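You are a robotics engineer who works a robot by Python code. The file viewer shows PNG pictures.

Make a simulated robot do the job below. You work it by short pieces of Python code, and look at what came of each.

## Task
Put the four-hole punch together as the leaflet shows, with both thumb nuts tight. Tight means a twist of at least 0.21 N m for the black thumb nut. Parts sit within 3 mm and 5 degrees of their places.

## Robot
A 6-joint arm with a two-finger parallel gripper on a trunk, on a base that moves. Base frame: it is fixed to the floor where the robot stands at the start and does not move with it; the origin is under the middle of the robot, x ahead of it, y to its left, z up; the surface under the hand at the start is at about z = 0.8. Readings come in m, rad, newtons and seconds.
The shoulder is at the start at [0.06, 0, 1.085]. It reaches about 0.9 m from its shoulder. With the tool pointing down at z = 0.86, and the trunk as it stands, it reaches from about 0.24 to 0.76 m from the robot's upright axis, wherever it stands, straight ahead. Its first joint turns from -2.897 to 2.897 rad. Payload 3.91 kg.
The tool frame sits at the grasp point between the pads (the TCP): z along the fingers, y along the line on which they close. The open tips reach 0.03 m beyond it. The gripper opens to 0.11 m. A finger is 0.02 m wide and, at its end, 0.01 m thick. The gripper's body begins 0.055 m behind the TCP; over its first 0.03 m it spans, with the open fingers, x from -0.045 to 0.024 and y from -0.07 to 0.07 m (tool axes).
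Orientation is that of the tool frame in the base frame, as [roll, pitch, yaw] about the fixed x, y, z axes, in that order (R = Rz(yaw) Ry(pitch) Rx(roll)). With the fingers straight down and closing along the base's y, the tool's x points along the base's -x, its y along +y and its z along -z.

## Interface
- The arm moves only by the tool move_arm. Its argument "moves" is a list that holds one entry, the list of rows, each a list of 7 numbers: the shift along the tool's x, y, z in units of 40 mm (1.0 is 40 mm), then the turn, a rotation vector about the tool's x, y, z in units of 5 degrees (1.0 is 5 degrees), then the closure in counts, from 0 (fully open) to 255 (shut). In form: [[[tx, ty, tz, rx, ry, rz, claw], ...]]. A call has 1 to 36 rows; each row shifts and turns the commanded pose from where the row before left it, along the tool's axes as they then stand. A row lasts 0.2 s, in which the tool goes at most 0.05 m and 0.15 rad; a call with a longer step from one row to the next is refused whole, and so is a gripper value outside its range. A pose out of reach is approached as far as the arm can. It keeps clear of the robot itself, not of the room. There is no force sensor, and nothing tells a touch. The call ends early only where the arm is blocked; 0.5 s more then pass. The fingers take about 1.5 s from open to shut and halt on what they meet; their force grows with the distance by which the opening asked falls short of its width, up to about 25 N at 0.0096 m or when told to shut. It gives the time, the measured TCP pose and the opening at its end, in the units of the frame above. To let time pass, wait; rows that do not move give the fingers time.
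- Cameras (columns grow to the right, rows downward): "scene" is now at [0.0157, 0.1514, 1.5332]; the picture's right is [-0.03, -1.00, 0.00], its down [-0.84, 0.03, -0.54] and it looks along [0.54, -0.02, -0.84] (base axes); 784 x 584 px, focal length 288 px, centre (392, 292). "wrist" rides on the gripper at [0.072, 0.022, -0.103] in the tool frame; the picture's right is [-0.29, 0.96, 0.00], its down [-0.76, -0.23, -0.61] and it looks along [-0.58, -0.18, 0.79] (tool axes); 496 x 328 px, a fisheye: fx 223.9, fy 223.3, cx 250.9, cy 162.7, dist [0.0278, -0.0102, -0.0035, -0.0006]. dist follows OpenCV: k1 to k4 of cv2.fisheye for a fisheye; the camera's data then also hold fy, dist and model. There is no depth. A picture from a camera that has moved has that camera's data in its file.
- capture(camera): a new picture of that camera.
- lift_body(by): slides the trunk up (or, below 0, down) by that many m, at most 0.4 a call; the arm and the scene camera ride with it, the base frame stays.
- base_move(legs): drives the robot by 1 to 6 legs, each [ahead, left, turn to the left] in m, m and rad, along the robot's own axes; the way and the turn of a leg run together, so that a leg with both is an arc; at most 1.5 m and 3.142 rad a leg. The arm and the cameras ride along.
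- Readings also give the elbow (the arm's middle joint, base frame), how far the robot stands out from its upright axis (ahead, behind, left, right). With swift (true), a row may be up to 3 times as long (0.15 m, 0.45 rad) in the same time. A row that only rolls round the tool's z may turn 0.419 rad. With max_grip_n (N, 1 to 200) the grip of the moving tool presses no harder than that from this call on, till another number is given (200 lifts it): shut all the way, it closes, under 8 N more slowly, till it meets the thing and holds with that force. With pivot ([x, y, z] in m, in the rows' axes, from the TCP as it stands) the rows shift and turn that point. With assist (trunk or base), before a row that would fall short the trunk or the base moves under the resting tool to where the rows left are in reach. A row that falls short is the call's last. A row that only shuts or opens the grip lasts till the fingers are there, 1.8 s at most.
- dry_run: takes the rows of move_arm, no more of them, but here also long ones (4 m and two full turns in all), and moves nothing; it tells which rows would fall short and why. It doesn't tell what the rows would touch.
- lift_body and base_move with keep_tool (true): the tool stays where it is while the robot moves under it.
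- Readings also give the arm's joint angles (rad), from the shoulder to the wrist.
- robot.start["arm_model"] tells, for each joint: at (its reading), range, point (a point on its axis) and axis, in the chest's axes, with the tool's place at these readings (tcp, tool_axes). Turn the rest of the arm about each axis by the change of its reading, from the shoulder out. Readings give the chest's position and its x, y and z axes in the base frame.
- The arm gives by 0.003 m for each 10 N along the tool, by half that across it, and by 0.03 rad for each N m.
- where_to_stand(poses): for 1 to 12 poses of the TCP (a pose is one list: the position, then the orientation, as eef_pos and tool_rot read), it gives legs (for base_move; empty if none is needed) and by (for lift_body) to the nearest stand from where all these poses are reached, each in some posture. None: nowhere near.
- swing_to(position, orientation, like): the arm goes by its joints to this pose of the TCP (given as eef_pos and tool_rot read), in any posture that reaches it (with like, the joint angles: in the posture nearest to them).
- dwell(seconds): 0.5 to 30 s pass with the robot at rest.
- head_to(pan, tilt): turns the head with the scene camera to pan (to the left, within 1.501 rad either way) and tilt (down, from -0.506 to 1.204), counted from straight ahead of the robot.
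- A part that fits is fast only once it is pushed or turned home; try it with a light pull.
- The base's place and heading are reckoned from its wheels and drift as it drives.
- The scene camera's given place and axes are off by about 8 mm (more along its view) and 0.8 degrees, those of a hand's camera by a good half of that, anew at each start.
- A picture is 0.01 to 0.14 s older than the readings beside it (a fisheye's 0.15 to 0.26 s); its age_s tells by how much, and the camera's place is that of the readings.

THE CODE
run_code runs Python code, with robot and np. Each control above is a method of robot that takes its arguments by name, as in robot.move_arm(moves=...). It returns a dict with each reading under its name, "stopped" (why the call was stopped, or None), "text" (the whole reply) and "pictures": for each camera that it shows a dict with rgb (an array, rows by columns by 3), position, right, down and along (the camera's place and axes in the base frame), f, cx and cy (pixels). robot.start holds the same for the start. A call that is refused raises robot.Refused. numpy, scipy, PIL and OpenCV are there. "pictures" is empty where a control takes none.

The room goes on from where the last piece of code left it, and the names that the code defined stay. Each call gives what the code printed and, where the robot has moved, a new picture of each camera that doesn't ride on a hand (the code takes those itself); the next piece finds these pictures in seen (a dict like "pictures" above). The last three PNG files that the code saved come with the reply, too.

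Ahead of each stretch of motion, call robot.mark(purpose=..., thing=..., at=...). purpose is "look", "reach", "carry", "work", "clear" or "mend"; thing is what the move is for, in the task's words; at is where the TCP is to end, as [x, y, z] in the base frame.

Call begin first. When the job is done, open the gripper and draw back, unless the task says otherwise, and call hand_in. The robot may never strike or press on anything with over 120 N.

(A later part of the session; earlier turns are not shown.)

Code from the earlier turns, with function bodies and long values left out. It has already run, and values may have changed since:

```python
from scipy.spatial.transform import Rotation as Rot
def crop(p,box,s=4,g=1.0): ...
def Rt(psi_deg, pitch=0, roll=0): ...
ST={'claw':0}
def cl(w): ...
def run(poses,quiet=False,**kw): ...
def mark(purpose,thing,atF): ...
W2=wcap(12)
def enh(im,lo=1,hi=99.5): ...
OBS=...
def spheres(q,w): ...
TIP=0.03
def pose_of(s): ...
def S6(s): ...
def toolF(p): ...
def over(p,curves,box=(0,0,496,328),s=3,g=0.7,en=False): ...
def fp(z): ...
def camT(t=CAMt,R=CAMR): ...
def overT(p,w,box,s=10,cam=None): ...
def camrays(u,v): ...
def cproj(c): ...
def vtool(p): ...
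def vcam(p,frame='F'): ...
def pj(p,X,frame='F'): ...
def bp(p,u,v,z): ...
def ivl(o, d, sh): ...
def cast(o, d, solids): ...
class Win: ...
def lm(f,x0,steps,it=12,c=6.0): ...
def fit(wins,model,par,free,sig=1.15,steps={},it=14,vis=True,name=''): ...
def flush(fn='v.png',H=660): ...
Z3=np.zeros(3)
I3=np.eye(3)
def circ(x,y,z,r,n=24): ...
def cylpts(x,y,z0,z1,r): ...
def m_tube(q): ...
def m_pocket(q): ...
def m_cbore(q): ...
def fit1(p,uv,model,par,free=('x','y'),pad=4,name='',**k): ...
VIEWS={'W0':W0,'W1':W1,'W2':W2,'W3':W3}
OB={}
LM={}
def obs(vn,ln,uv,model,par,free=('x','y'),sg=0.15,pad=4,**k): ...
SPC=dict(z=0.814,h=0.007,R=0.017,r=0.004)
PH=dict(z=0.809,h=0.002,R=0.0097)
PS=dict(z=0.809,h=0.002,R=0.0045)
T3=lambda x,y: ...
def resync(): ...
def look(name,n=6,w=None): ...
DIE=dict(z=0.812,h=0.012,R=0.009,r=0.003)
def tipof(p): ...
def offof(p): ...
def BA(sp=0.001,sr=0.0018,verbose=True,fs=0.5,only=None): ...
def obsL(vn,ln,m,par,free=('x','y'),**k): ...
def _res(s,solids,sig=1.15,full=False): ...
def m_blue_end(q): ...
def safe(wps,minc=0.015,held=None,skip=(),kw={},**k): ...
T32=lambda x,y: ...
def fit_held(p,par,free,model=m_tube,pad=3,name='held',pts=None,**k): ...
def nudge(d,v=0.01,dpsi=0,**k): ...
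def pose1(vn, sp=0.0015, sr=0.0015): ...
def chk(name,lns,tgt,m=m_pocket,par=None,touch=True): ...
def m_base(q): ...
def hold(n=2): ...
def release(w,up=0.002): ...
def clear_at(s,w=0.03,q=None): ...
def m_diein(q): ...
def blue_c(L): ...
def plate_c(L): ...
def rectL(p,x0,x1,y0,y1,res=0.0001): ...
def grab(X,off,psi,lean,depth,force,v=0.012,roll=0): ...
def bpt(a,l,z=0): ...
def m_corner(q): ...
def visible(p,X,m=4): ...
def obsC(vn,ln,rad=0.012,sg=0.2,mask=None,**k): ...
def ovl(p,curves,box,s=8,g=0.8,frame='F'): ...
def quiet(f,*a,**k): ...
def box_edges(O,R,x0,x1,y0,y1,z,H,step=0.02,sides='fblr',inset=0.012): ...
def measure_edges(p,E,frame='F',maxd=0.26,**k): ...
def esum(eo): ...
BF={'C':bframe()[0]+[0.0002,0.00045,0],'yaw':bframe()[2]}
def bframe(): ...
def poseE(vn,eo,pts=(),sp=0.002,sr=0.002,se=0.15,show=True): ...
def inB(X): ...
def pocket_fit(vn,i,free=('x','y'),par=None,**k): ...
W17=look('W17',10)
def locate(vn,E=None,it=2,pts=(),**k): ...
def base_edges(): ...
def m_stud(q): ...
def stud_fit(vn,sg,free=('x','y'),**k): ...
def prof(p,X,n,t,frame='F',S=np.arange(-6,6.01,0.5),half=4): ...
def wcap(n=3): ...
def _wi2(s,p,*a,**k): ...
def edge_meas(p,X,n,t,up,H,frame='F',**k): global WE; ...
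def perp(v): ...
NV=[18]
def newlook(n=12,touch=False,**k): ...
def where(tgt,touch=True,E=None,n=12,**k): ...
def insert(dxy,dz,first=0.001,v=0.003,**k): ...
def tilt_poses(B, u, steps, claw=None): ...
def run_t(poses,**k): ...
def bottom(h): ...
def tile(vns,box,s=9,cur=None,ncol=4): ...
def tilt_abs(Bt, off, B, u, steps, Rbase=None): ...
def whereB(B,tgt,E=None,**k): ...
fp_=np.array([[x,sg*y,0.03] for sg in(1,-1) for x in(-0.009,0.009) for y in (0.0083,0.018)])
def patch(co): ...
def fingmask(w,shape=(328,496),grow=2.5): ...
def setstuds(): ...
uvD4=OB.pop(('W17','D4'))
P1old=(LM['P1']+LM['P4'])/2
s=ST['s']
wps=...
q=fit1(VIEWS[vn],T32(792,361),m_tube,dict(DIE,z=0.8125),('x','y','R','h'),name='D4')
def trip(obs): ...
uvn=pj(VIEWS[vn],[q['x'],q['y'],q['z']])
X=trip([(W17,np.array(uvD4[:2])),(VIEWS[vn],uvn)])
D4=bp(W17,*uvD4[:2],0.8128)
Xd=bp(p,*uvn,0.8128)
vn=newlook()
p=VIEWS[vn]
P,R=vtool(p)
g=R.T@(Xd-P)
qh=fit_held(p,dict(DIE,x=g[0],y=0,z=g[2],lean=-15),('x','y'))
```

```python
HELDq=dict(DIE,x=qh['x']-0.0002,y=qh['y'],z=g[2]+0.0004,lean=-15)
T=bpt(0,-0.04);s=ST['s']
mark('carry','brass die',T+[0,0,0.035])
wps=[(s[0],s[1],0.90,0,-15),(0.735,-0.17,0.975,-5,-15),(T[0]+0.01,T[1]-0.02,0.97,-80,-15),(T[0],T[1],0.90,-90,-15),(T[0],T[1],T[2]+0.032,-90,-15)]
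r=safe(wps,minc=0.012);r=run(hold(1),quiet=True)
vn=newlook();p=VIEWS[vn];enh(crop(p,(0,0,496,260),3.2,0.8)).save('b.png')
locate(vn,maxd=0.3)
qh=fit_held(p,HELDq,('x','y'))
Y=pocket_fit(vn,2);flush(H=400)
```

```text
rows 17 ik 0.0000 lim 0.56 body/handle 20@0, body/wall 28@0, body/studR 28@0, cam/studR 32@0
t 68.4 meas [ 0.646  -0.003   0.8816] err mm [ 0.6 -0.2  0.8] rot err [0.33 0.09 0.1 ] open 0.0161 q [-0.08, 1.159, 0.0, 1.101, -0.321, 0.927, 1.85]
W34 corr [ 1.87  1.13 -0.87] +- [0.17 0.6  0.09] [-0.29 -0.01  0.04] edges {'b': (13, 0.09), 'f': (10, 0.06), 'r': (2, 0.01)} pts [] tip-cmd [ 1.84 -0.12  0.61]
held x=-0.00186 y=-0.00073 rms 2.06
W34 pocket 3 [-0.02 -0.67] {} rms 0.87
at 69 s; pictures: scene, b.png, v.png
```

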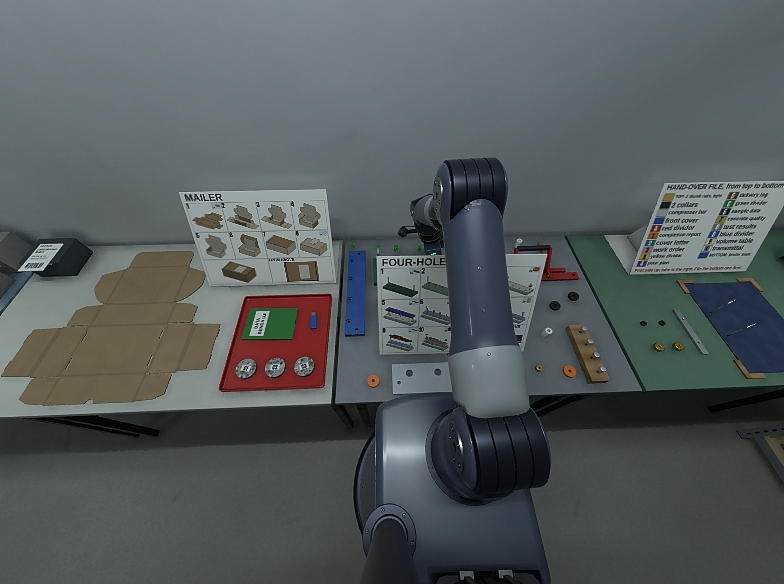

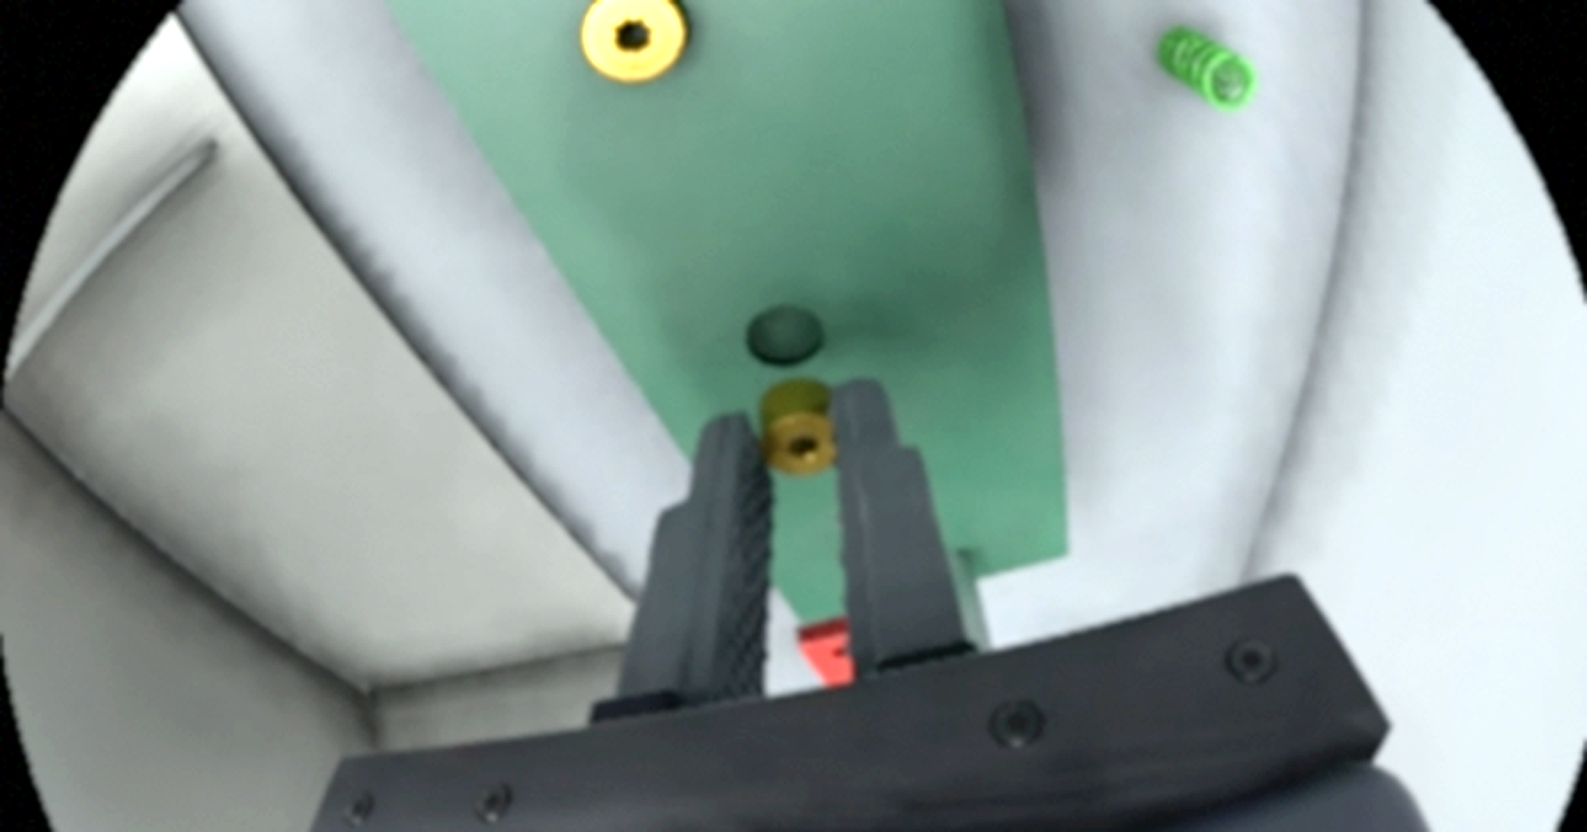

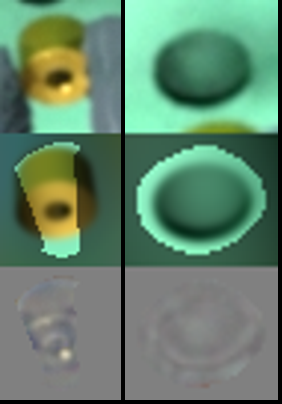

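```python
poseE(vn,p['eo'],[(T+[0,-0.0003,0],pj(p,Y),0.15)])
HELD=np.array([(qh['x']+HELDq['x'])/2,-0.0003,HELDq['z']]);Bp=bottom(0.0115)
P,R=vtool(p);d=P+R@Bp-T;print(d*1000)
r=nudge([-d[0],-d[1],0.003-d[2]],v=0.015,quiet=True);r=run(hold(1),quiet=True)
d=whereB(Bp,T,maxd=0.3);vn='W%d'%NV[0];p=VIEWS[vn]
def joint_fit(vn,T,hq,Rp=0.0097,hp=0.004,free=('px','py'),vis=True):
    # pocket place against the held part, both in this view
    p=VIEWS[vn];P,R=vtool(p)
    def mod(q):
        Rr=R@Rot.from_euler('y',-q['lean'],degrees=True).as_matrix()@np.diag([-1,1,-1.])
        return [(('b',-2,2,-2,2,0.7,T[2]),[('c',q['px'],q['py'],T[2]-hp,2,Rp)],Z3,I3)]+[(a,b,P+R@[q['x'],q['y'],q['z']],Rr) for a,b,_,_ in m_tube(dict(q,x=0,y=0,z=0))]
    X=P+R@[hq['x'],hq['y'],hq['z']]
    q=fit([Win(p,np.vstack([circ(*T,Rp),cylpts(X[0],X[1],X[2]-hq['h'],X[2],hq['R'])]),pad=3)],mod,dict(hq,px=T[0],py=T[1]),list(free),vis=vis)
    X=P+R@[q['x'],q['y'],q['z']];print('part - pocket',((X-[q['px'],q['py'],T[2]+q['h']])*1000).round(2));return q
q=joint_fit(vn,T,HELDq,free=('px','py','x','y'));flush(H=600)
tile([vn],(215,90,285,165),10,lambda p:[pj(p,circ(*T,0.0097,36))],3).save('a.png')
```

```text
W34 corr [ 1.81  1.54 -0.85] +- [0.15 0.19 0.08] [-0.34 -0.03  0.04] edges {'b': (13, 0.08), 'f': (10, 0.05), 'r': (2, 0.03)} pts [[0.02, -0.05]] tip-cmd [1.8  0.26 0.65]
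[ 1.5147 -0.7061 25.7263]
W35 corr [ 1.6   0.11 -0.15] +- [0.15 2.   0.07] [-0.3  -0.01  0.12] edges {'b': (14, 0.07), 'f': (10, 0.08)} pts [] tip-cmd [ 1.61 -2.13 -0.63]
pivot-target [-0.2  -2.4   1.72]
 px=0.6441 py=-0.00956 x=-0.00181 y=-0.00062 rms 1.83
part - pocket [ 0.73 -3.11  1.64]
at 70 s; pictures: scene, v.png, a.png
```

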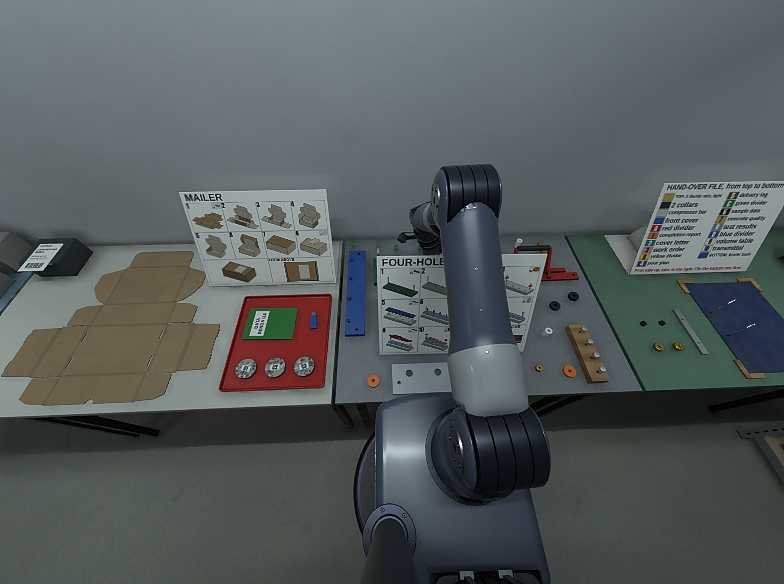

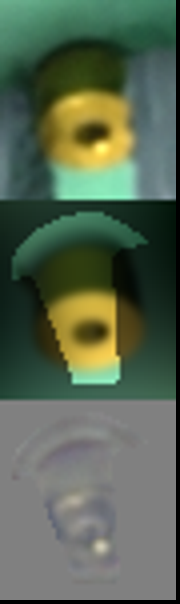

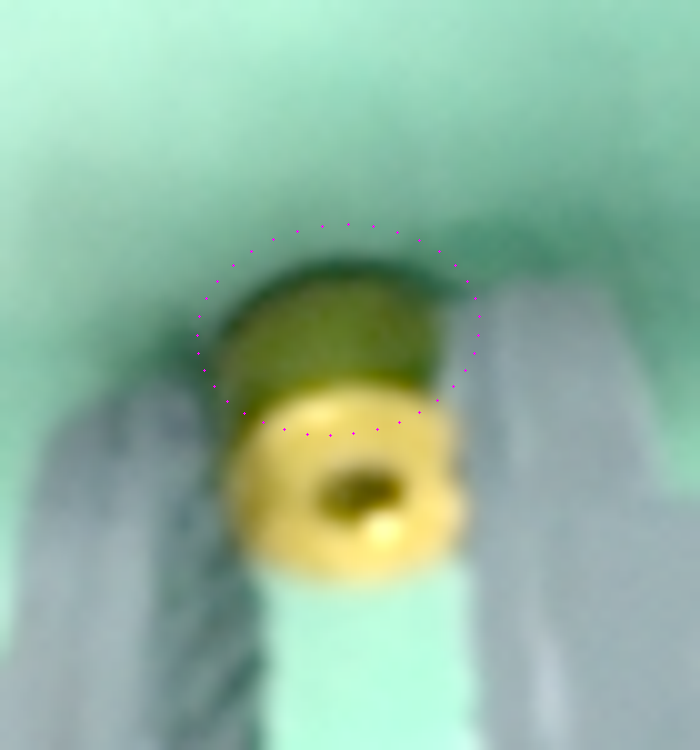

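```python
P,R=vtool(p);p['tool']=(P+[0,0.0028,0],R)
q=joint_fit(vn,T,HELDq,free=('px','py','x','y'));print((q['px']-T[0])*1000,(q['py']-T[1])*1000)
q=joint_fit(vn,T,dict(HELDq,x=HELD[0],y=HELD[1]),free=('py',));flush(H=600)
```

```text
px=0.6454 py=-0.01088 x=-0.00180 y=-0.00061 rms 1.80
part - pocket [-0.51  1.02  1.64]
-0.010375422366482034 -0.2863078776858593
 py=-0.01098 rms 2.08
part - pocket [-0.21  0.83  1.72]
at 70 s; pictures: v.png
```

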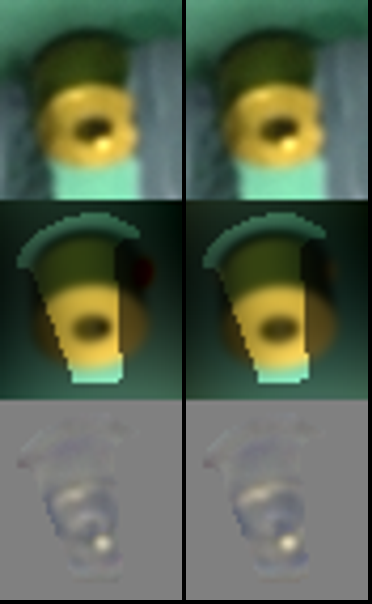

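```python
mark('work','brass die',T+[0,0,0.033])
s=ST['s'].copy();D=lambda a,l,z:s+np.array([a,l,z,0,0,0])/1000
seq=[D(0.3,-0.3,-0.9),D(0.3,-1.2,-2.0),D(0.25,-1.9,-3.2),D(0.2,-1.7,-4.6),D(0.2,-1.5,-5.6),D(0.2,-1.5,-5.6)]
r=run([(*pose_of(x),255) for x in seq],quiet=True);ST['s']=seq[-1]
d=whereB(Bp,T,maxd=0.3);vn='W%d'%NV[0];p=VIEWS[vn]
P,R=vtool(p);print('fingers',(((P+fp_@R.T)[:,2]-T[2])*1000).round(1))
tile(['W35',vn],(215,90,285,165),10,None,3).save('a.png')
```

```text
W36 corr [ 0.62  0.06 -1.62] +- [0.15 2.   0.08] [-0.31 -0.01  0.12] edges {'b': (14, 0.09), 'f': (9, 0.05)} pts [] tip-cmd [ 1.25 -0.21  0.61]
pivot-target [-0.37 -1.98 -2.64]
fingers [6.6 6.6 1.9 1.9 6.6 6.7 1.9 2. ]
at 71 s; pictures: scene, a.png
```

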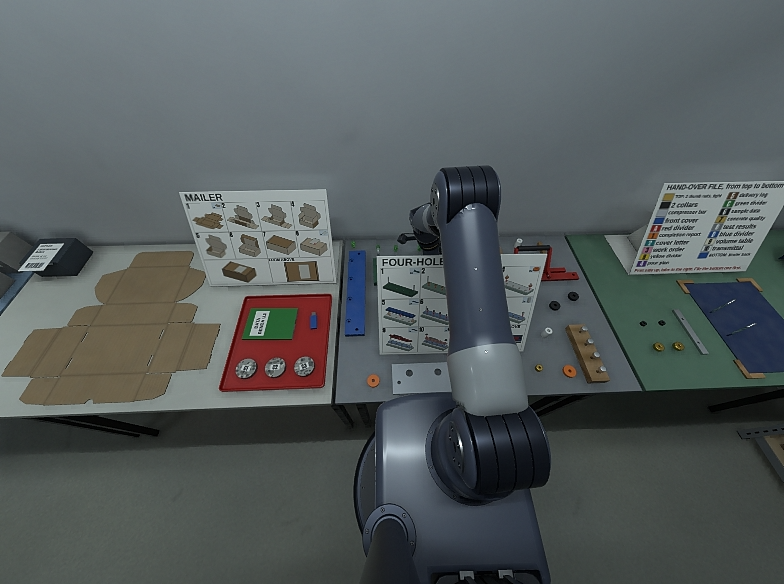

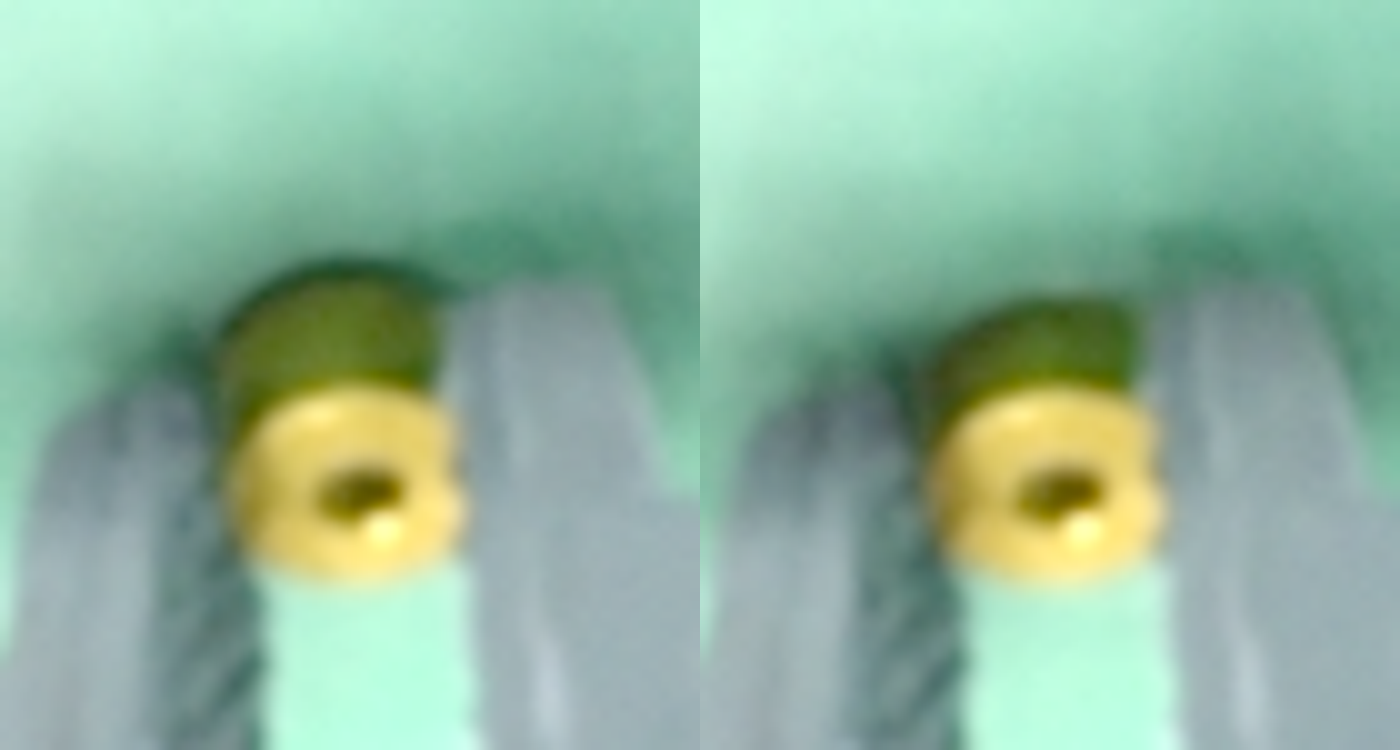

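```python
mark('clear','brass die',T+[0,0,0.09])
r=release(0.034,0.0005)
D3=LM['D3'];s=ST['s']
mark('reach','brass die',(D3[0],D3[1],0.838))
wps=[(s[0],s[1],0.90,-90,-15),(0.63,-0.04,1.125,-92,-5),(0.38,-0.25,1.125,-98,6),(D3[0]-0.005,D3[1],0.95,-100,10),(D3[0],D3[1],0.838,-100,10)]
r=safe(wps,minc=0.014,blend=0.08);r=run(hold(1),quiet=True)
vn=newlook();p=VIEWS[vn];enh(crop(p,(0,0,496,260),3.2,0.8)).save('b.png')
```

```text
rows 21 ik 0.0000 lim 0.66 fing/leaflet 37@20, fing/foot 38@20, body/leaflet 47@20, fore/leaflet 49@0
t 77.0 meas [ 0.3025 -0.2801  0.867 ] err mm [ 1.  -1.4 -0.5] rot err [0.15 0.01 0.11] open 0.0341 q [0.984, 0.925, 0.0, 1.798, 0.23, 0.562, 0.553]
at 77 s; pictures: scene, b.png
```

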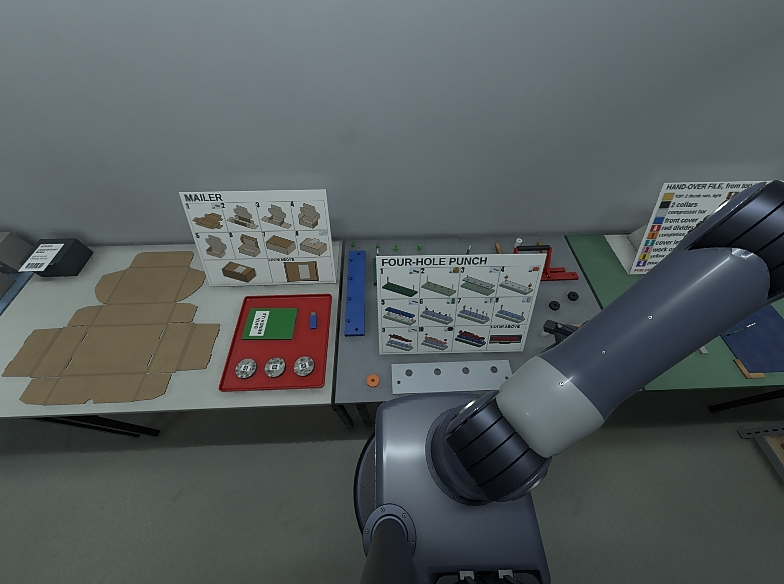

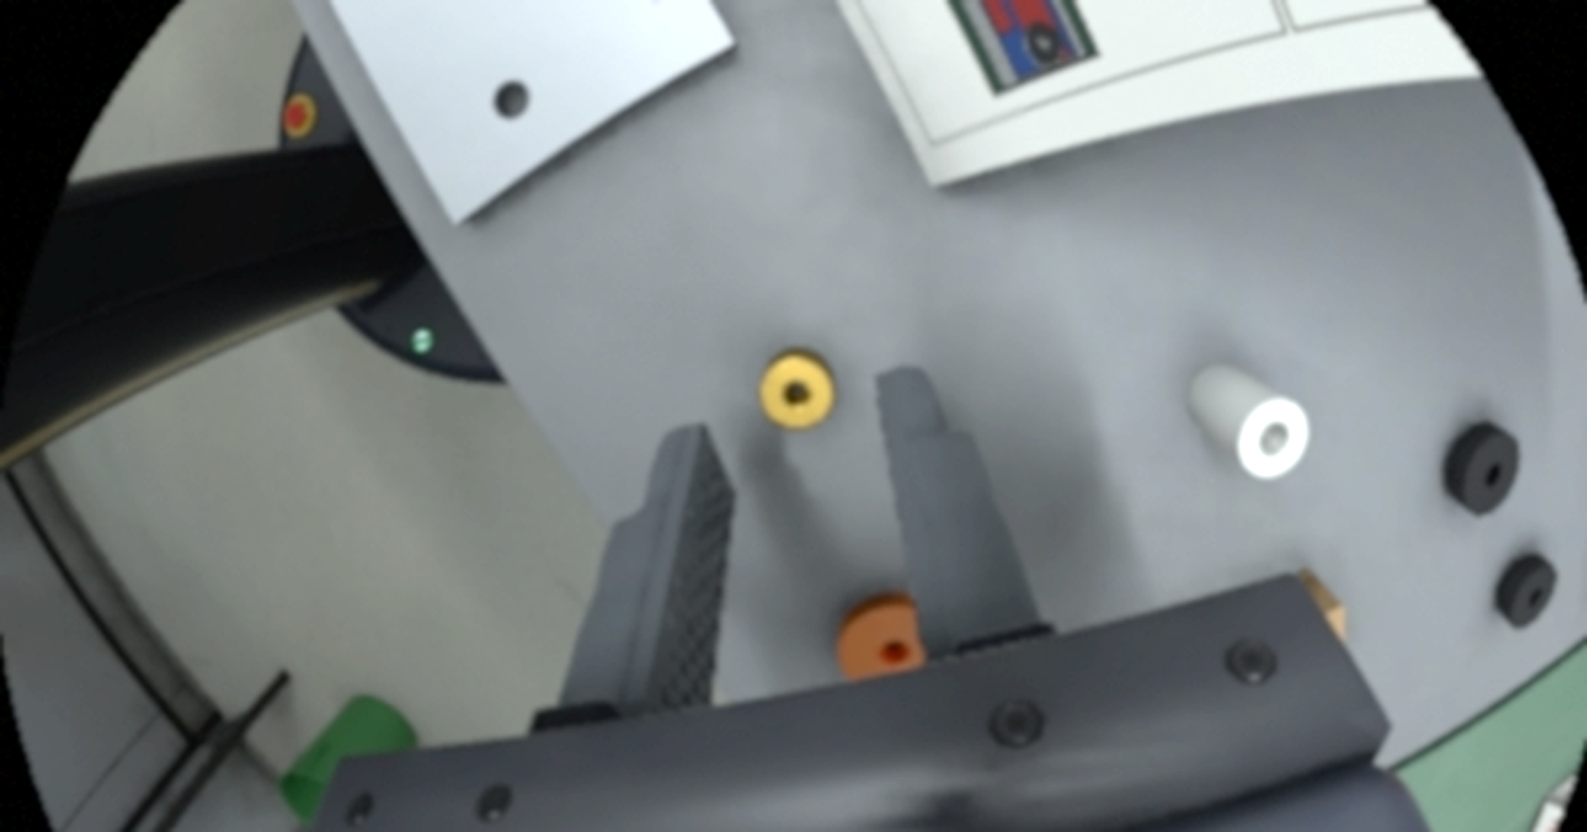

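```python
PS.update(h=0.007,R=0.0045);PH.update(h=0.007)
q=obs(vn,'D3',T32(797,391),m_tube,dict(DIE,z=LM['D3'][2]),sg=0.2)
q=obs(vn,'psR',T32(511,99),m_pocket,dict(PS,z=LM['psR'][2]),('x','y','R'))
q=obs(vn,'S2',T32(894,651),m_tube,dict(SPC,z=LM['S2'][2]),sg=0.3)
p['newchain']=True
BA(only=('D3','S2','psR','ph2'),sp=0.0012)
TZ=0.801
def m_stand(q): return [(('c',q['x'],q['y'],TZ,TZ+q['h'],q['R']),[('c',q['x'],q['y'],0,2,q['r'])],Z3,I3)]
def fit_stand(p,uv,par,free=('x','y','h','R','r'),pad=3,name='',X=None):
    X=bp(p,*uv,TZ+par['h']) if X is None else X
    return fit([Win(p,cylpts(X[0],X[1],TZ,TZ+par['h'],par['R']),pad=pad)],m_stand,dict(par,x=X[0],y=X[1]),list(free),name=name)
qs=fit_stand(p,T32(1273,437),dict(h=0.04,R=0.010,r=0.0043),name='SL1')
qn1=fit_stand(p,T32(1493,474),dict(h=0.016,R=0.016,r=0.004),name='N1')
qn2=fit_stand(p,T32(1537,595),dict(h=0.016,R=0.016,r=0.004),name='N2')
flush(H=500)
W37=p
r=grab(LM['D3'],offof(p),-100,10,0.0045,14)
vn=newlook();p=VIEWS[vn]
q=obsL(vn,'psR',m_pocket,PS,vis=False);pose1(vn,sp=0.001)
P,R=vtool(p);g=R.T@(LM['D3']-P);print('expected in tool',g)
qh=fit_held(p,dict(DIE,x=g[0],y=0,z=g[2],lean=10),('x','y'));flush('b.png',H=450)
```

```text
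W37 D3 x=0.2999 y=-0.2742 rms 3.79
W37 psR x=0.2722 y=-0.1771 R=0.00475 rms 1.08
W37 S2 x=0.2901 y=-0.3586 rms 0.90
cost 92.1 dt mm [-1.27 -0.03  3.64] +- [0.41 0.35 0.44] dr deg [-0.127 -0.041 -0.071] +- [0.093 0.129 0.103] hx 0.0090 stands {0: array([ 0.0001, -0.0013, -0.0025]), 1: array([ 0.0005, -0.0014,  0.0019])}
big: {}
W13 [-0.31 -0.22  0.34] [-0.012  0.001  0.007] ('tip-cmd', array([-0.27,  0.08,  1.42]), array([ 0.16, -0.02, -0.28]))
W14 [-1.37 -0.09 -0.44] [ 0.026 -0.009 -0.01 ] ('tip-cmd', array([-0.1 ,  0.24,  1.07]), array([0.03, 0.15, 0.21]))
W15 [-0.25 -1.86 -0.87] [-0.071  0.096  0.033] ('tip-cmd', array([ 0.16, -1.42,  1.51]), array([0.22, 0.04, 0.1 ]))
W16 [-0.52 -0.53  0.38] [ 0.006 -0.056  0.02 ] ('tip-cmd', array([ 0.59, -1.12,  1.38]), array([0.22, 0.06, 0.08]))
W37 [ 1.17  0.2  -0.97] [ 0.001 -0.008 -0.005] ('tip-cmd', array([ 1.18, -1.28, -1.98]), array([ 0.11, -0.09,  0.11]))
D3 [ 0.3013 -0.2737  0.8124] [0.9 0.8 0.9] 3
S2 [ 0.2914 -0.3576  0.8086] [1.  1.1 0.9] 3
ph2 [0.2952 0.0133 0.8077] [0.5 0.6 0.8] 2
psR [ 0.274  -0.1773  0.808 ] [0.8 0.6 0.8] 3
SL1 x=0.4019 y=-0.3210 h=0.03558 R=0.00981 r=0.00414 rms 4.55
N1 x=0.5019 y=-0.3855 h=0.01224 R=0.01498 r=0.00338 rms 2.09
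N2 x=0.5360 y=-0.4578 h=0.01254 R=0.01499 r=0.00308 rms 2.47
t 79.7 meas [ 0.3009 -0.2775  0.8404] err mm [1.6 0.  1. ] rot err [0.47 0.18 0.15] open 0.0162 q [0.986, 1.0, 0.0, 1.784, 0.251, 0.506, 0.525]
W38 psR x=0.2720 y=-0.1767 rms 2.29
W38 pose corr [ 1.62 -0.34 -0.67] [-0.01 -0.01 -0.02] res px [0.02] tip-cmd [ 1.75 -0.85  0.47]
expected in tool [-0.0001 -0.0005  0.0279]
held x=-0.00091 y=-0.00027 rms 3.53
at 80 s; pictures: scene, v.png, b.png
```

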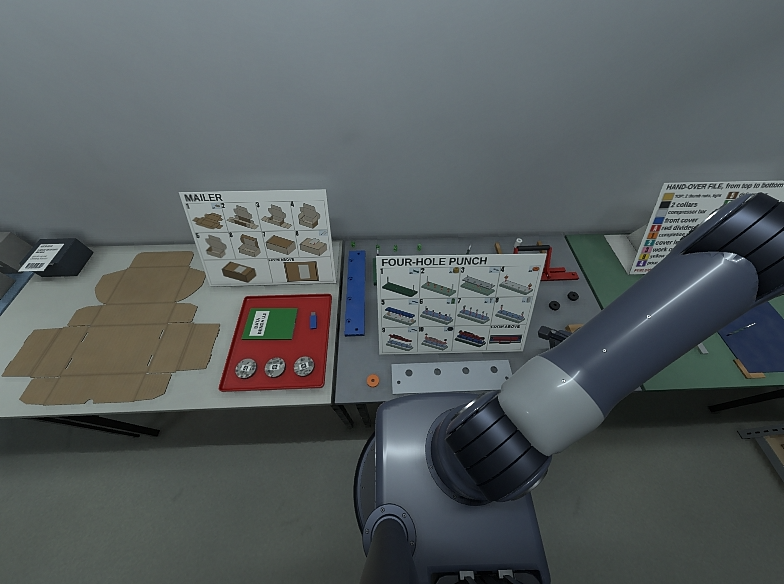

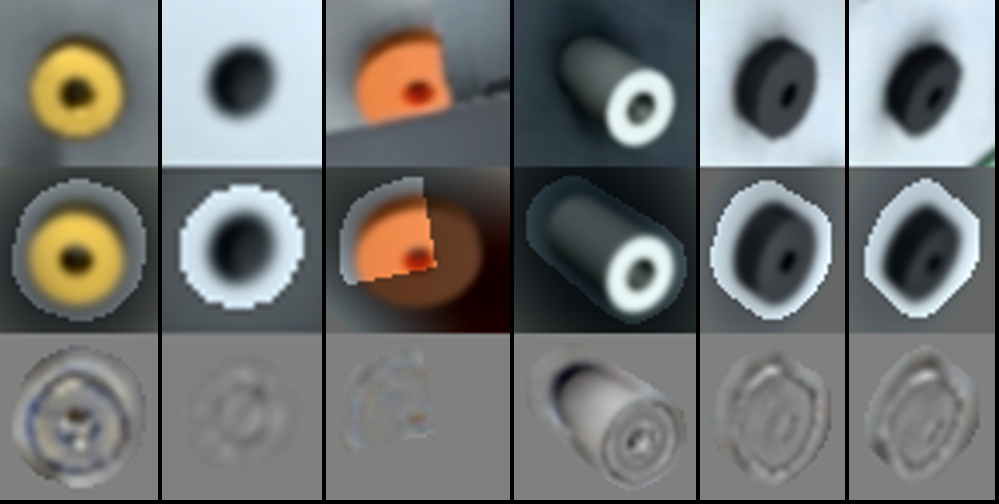

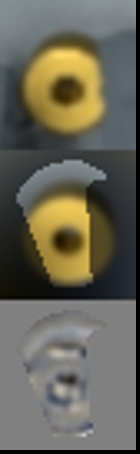

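```python
HELDq=dict(DIE,x=-0.0005,y=-0.00025,z=0.0272,lean=10)
T=bpt(0,0.12);s=ST['s']
mark('carry','brass die',T+[0,0,0.035])
wps=[(s[0],s[1],0.92,-100,10),(0.37,-0.21,1.125,-100,10),(0.62,0.11,1.13,-105,10),(T[0],T[1],1.0,-105,10),(T[0],T[1],T[2]+0.075,-105,10)]
r=safe(wps,minc=0.014,blend=0.08);r=run(hold(1),quiet=True)
vn=newlook();p=VIEWS[vn];enh(crop(p,(0,0,496,260),3.2,0.8)).save('b.png')
locate(vn,maxd=0.3)
qh=fit_held(p,HELDq,('x','y'))
Y=pocket_fit(vn,0);stud_fit(vn,1,('x','y','R'));flush(H=400);print(r['opening'])
```

```text
rows 22 ik 0.0000 lim 0.72 fing/studL 21@21, fing/foot 37@0, fing/leaflet 40@0, body/leaflet 44@0
t 85.3 meas [0.6413 0.145  0.9252] err mm [4.4 0.8 0.9] rot err [0.24 0.14 0.09] open 0.0161 q [-0.192, 1.056, 0.0, 1.143, 0.213, 0.876, 1.89]
W39 corr [ 1.2   1.87 -1.43] +- [0.23 0.21 0.22] [-0.02 -0.01 -0.03] edges {'b': (14, 0.07), 'f': (4, 0.07), 'l': (9, 0.07)} pts [] tip-cmd [5.4  1.64 0.66]
held x=-0.00109 y=-0.00052 rms 4.28
W39 pocket 1 [-1.97 -1.17] {} rms 1.46
W39 stud top [-0.1  -0.25  0.  ] R 3.26 rms 2.08
0.0161
at 86 s; pictures: scene, b.png, v.png
```

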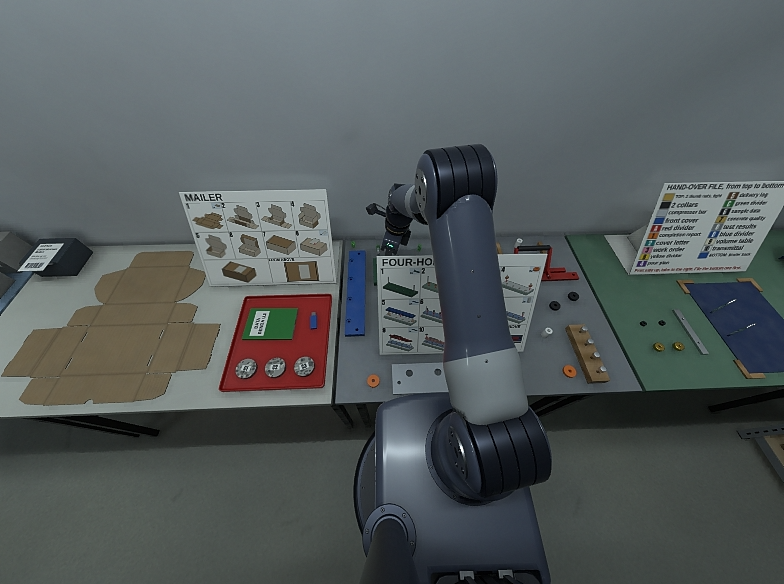

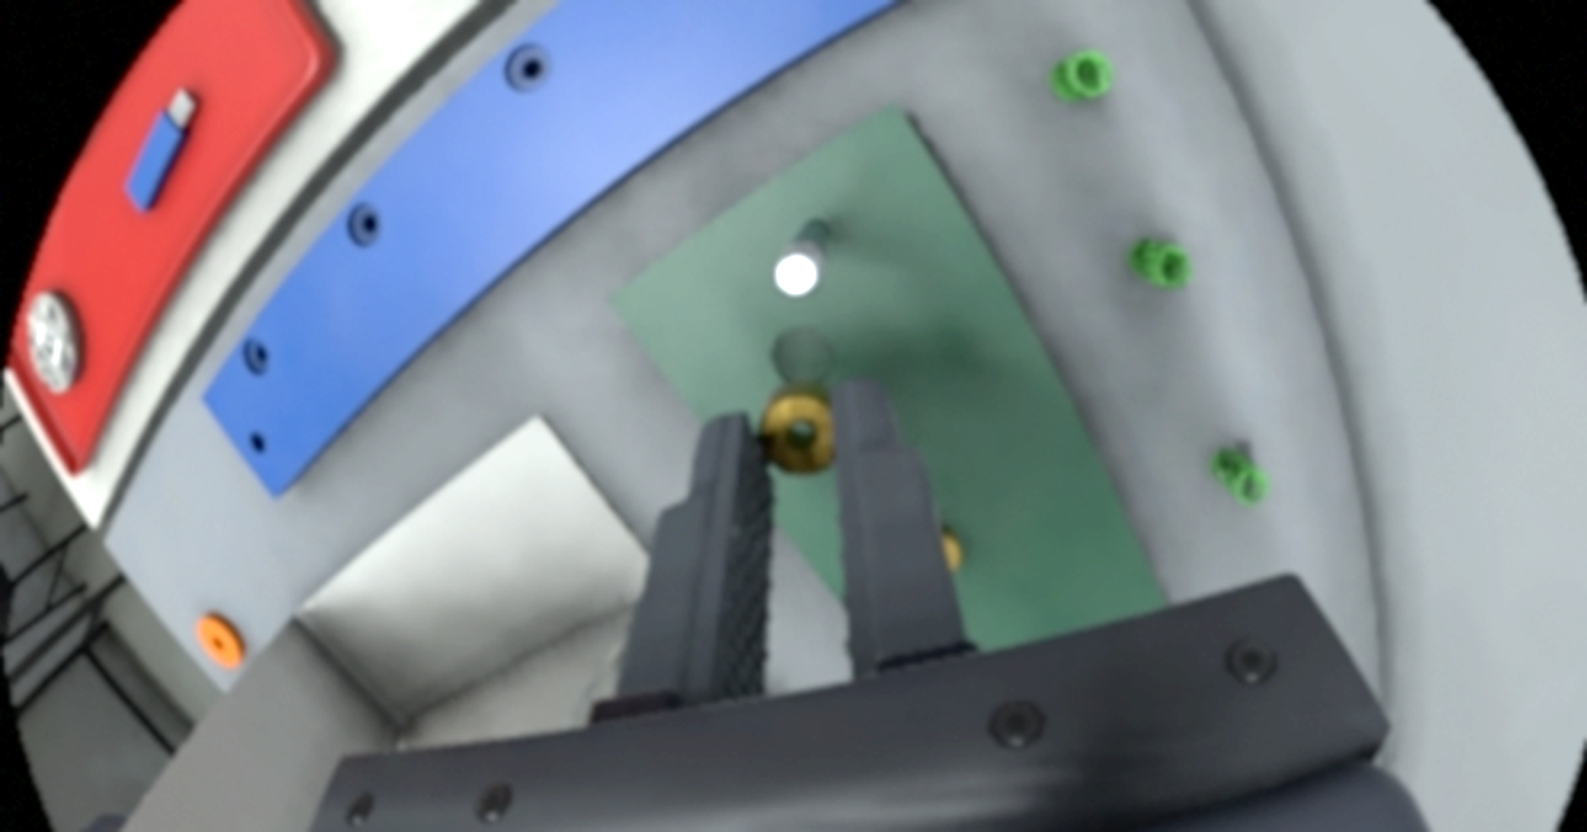

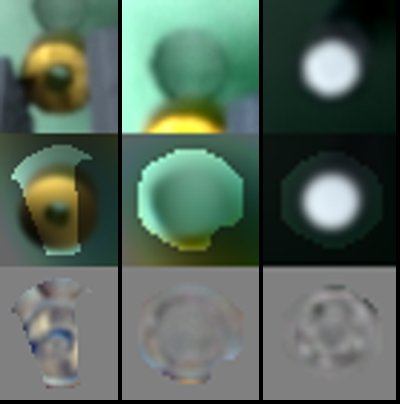

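```python
def sync(p,rot=True):
    # take the seen pose as the commanded one (free air only)
    P,R=vtool(p);ST['p']=P.copy()
    if rot: ST['R']=toolF(p)[1]
    ST['s']=np.r_[P+TIP*ST['R'][:,2],ST['s'][3:]]
def tip_for(Bt,B,psi,lean,roll=0):
    R=Rt(psi,lean,roll);return (*(Bt-R@B+TIP*R[:,2]),psi,lean,roll)
W39=p
HELD=np.array([-0.0009,-0.0003,0.0272]);Bp=HELD+Rt(0,10).T@[0,0,-0.0115]
sync(p)
r=safe([tip_for(T+[0,0,0.0025],Bp,-92,10)],v=0.025,minc=0.012);r=run(hold(1),quiet=True)
d=whereB(Bp,T,maxd=0.3);vn='W%d'%NV[0];p=VIEWS[vn]
qh=fit_held(p,HELDq,('x','y'));q=joint_fit(vn,T,HELDq,free=('x','y'));flush(H=450)
tile([vn],(215,90,300,165),10,lambda p:[pj(p,circ(*T,0.0097,36))],3).save('a.png')
```

```text
rows 4 ik 0.0000 lim 0.86 fing/studL 17@3, body/studL 18@3, fore/leaflet 40@3, cam/studL 49@3
t 86.9 meas [0.636  0.1439 0.8631] err mm [-2.4 -1.6  2.4] rot err [ 0.14  0.03 -0.16] open 0.0161 q [-0.188, 1.185, 0.0, 1.112, 0.239, 0.819, 1.635]
W40 corr [ 0.64  2.32 -0.83] +- [0.12 0.09 0.13] [ 0.02 -0.    0.05] edges {'b': (9, 0.07), 'f': (3, 0.05), 'l': (9, 0.06)} pts [] tip-cmd [-2.84  0.03  0.36]
pivot-target [-2.84  0.04  2.86]
held x=-0.00095 y=-0.00033 rms 3.59
 x=-0.00091 y=-0.00043 rms 3.15
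part - pocket [-2.97  0.02  2.86]
at 87 s; pictures: scene, v.png, a.png
```

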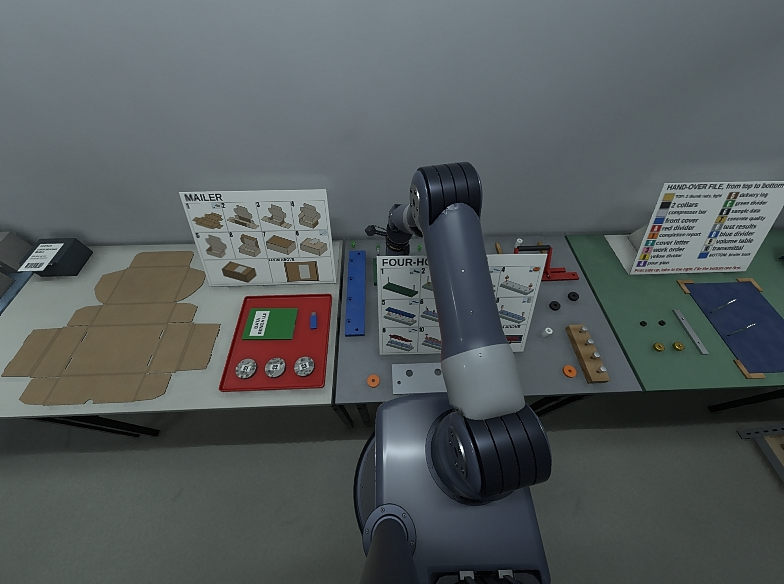

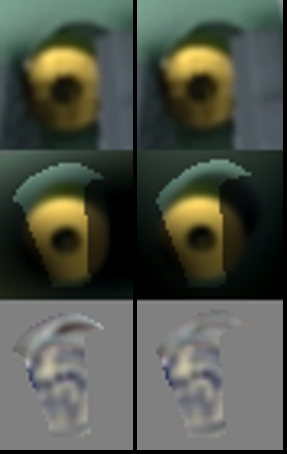

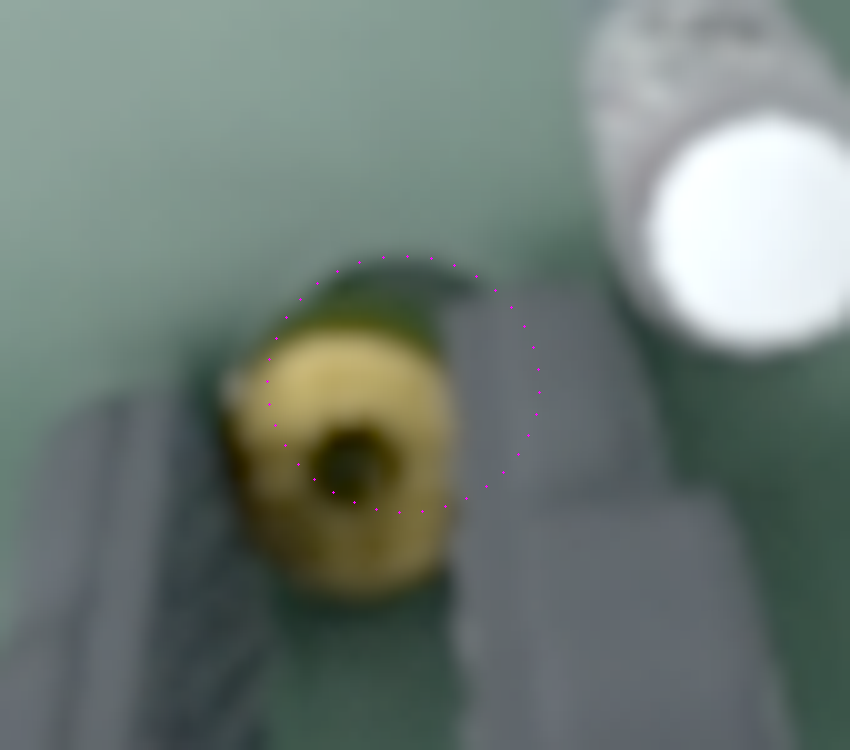

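```python
r=nudge([0.0028,0,-0.0016],quiet=True);r=run(hold(1),quiet=True)
d=whereB(Bp,T,maxd=0.3)
```

```text
W41 corr [ 0.85  2.47 -0.59] +- [0.12 0.09 0.13] [-0.03 -0.    0.04] edges {'b': (9, 0.06), 'f': (3, 0.04), 'l': (9, 0.05)} pts [] tip-cmd [-2.84  0.62  0.22]
pivot-target [-0.06  0.63  1.12]
at 88 s; pictures: scene
```

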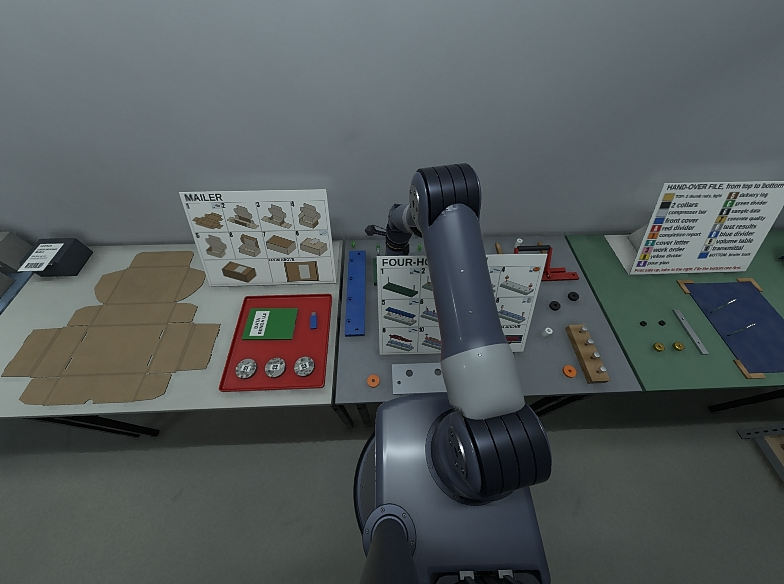

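```python
mark('work','brass die',T+[0,0,0.034])
r=insert([0,-0.0006],0.005,first=0.0005,v=0.0016)
d=whereB(Bp,T,maxd=0.3);vn='W%d'%NV[0]
tile(['W41',vn],(215,90,300,165),9,lambda p:[pj(p,circ(*T,0.0097,36))],3).save('a.png')
```

```text
W42 corr [ 1.91  2.92 -0.15] +- [0.11 0.08 0.12] [ 0.02 -0.01 -0.02] edges {'b': (8, 0.05), 'f': (3, 0.03), 'l': (9, 0.06)} pts [] tip-cmd [-3.26 -0.06  0.83]
pivot-target [-0.46 -0.65 -3.28]
at 89 s; pictures: scene, a.png
```

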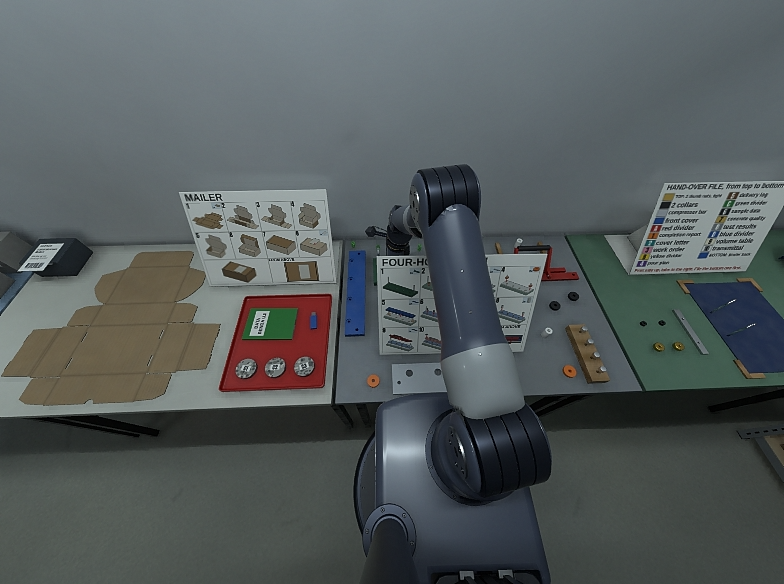

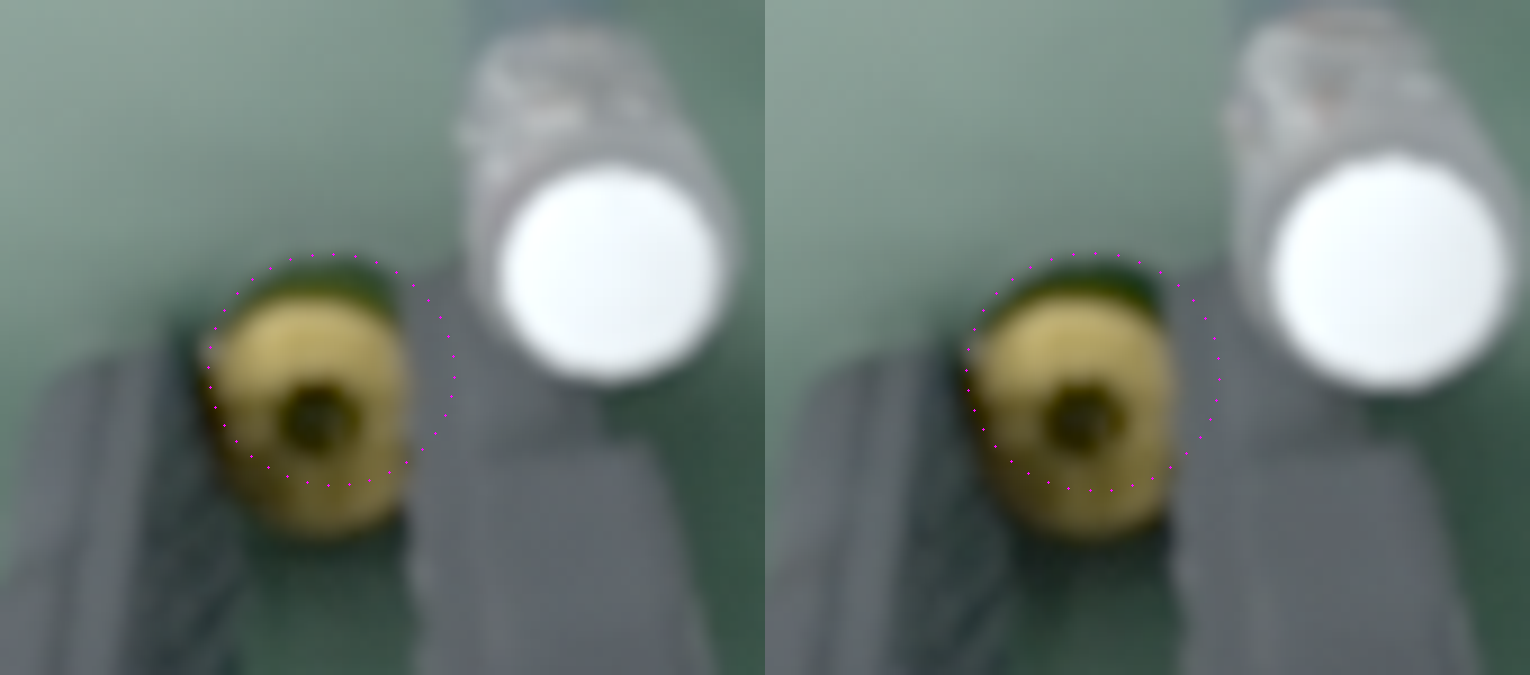

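```python
mark('clear','brass die',bpt(0.012,0,0.131))
r=release(0.03,0)
ST['p']=vtool(VIEWS['W42'])[0]+[0.001,0,-0.0005];ST['s'][:3]=ST['p']+TIP*ST['R'][:,2]
s=ST['s'];BY=np.degrees(BF['yaw']);H=bpt(0.012,0,0.101)
wps=[(s[0]-0.002,s[1]-0.004,0.88,-92,10),(0.645,0.09,0.925,-90,4),(*H,BY-90,0)]
r=safe(wps,minc=0.012,claw=cl(0.095),claw_at=0.7);r=run(hold(3),quiet=True)
vn=newlook(20);REF1=VIEWS[vn];locate(vn,maxd=0.35);enh(crop(REF1,(0,0,496,260),3.2,0.8)).save('b.png');print(r['opening'])
```

```text
rows 6 ik 0.0000 lim 0.88 fing/studL 19@0, body/studL 24@0, fore/leaflet 46@0, cam/studL 57@0
t 91.5 meas [0.6533 0.0294 0.9515] err mm [-2.3 -0.5  0.7] rot err [-0.18  0.08 -0.26] open 0.0954 q [-0.045, 1.03, 0.0, 1.091, -0.002, 1.021, 1.576]
W43 corr [0.87 2.04 0.3 ] +- [0.26 0.55 0.14] [-0.25 -0.02  0.07] edges {'b': (17, 0.09), 'f': (20, 0.08), 'r': (6, 0.05)} pts [] tip-cmd [-1.79 -0.47 -0.41]
0.0954
at 92 s; pictures: scene, b.png
```

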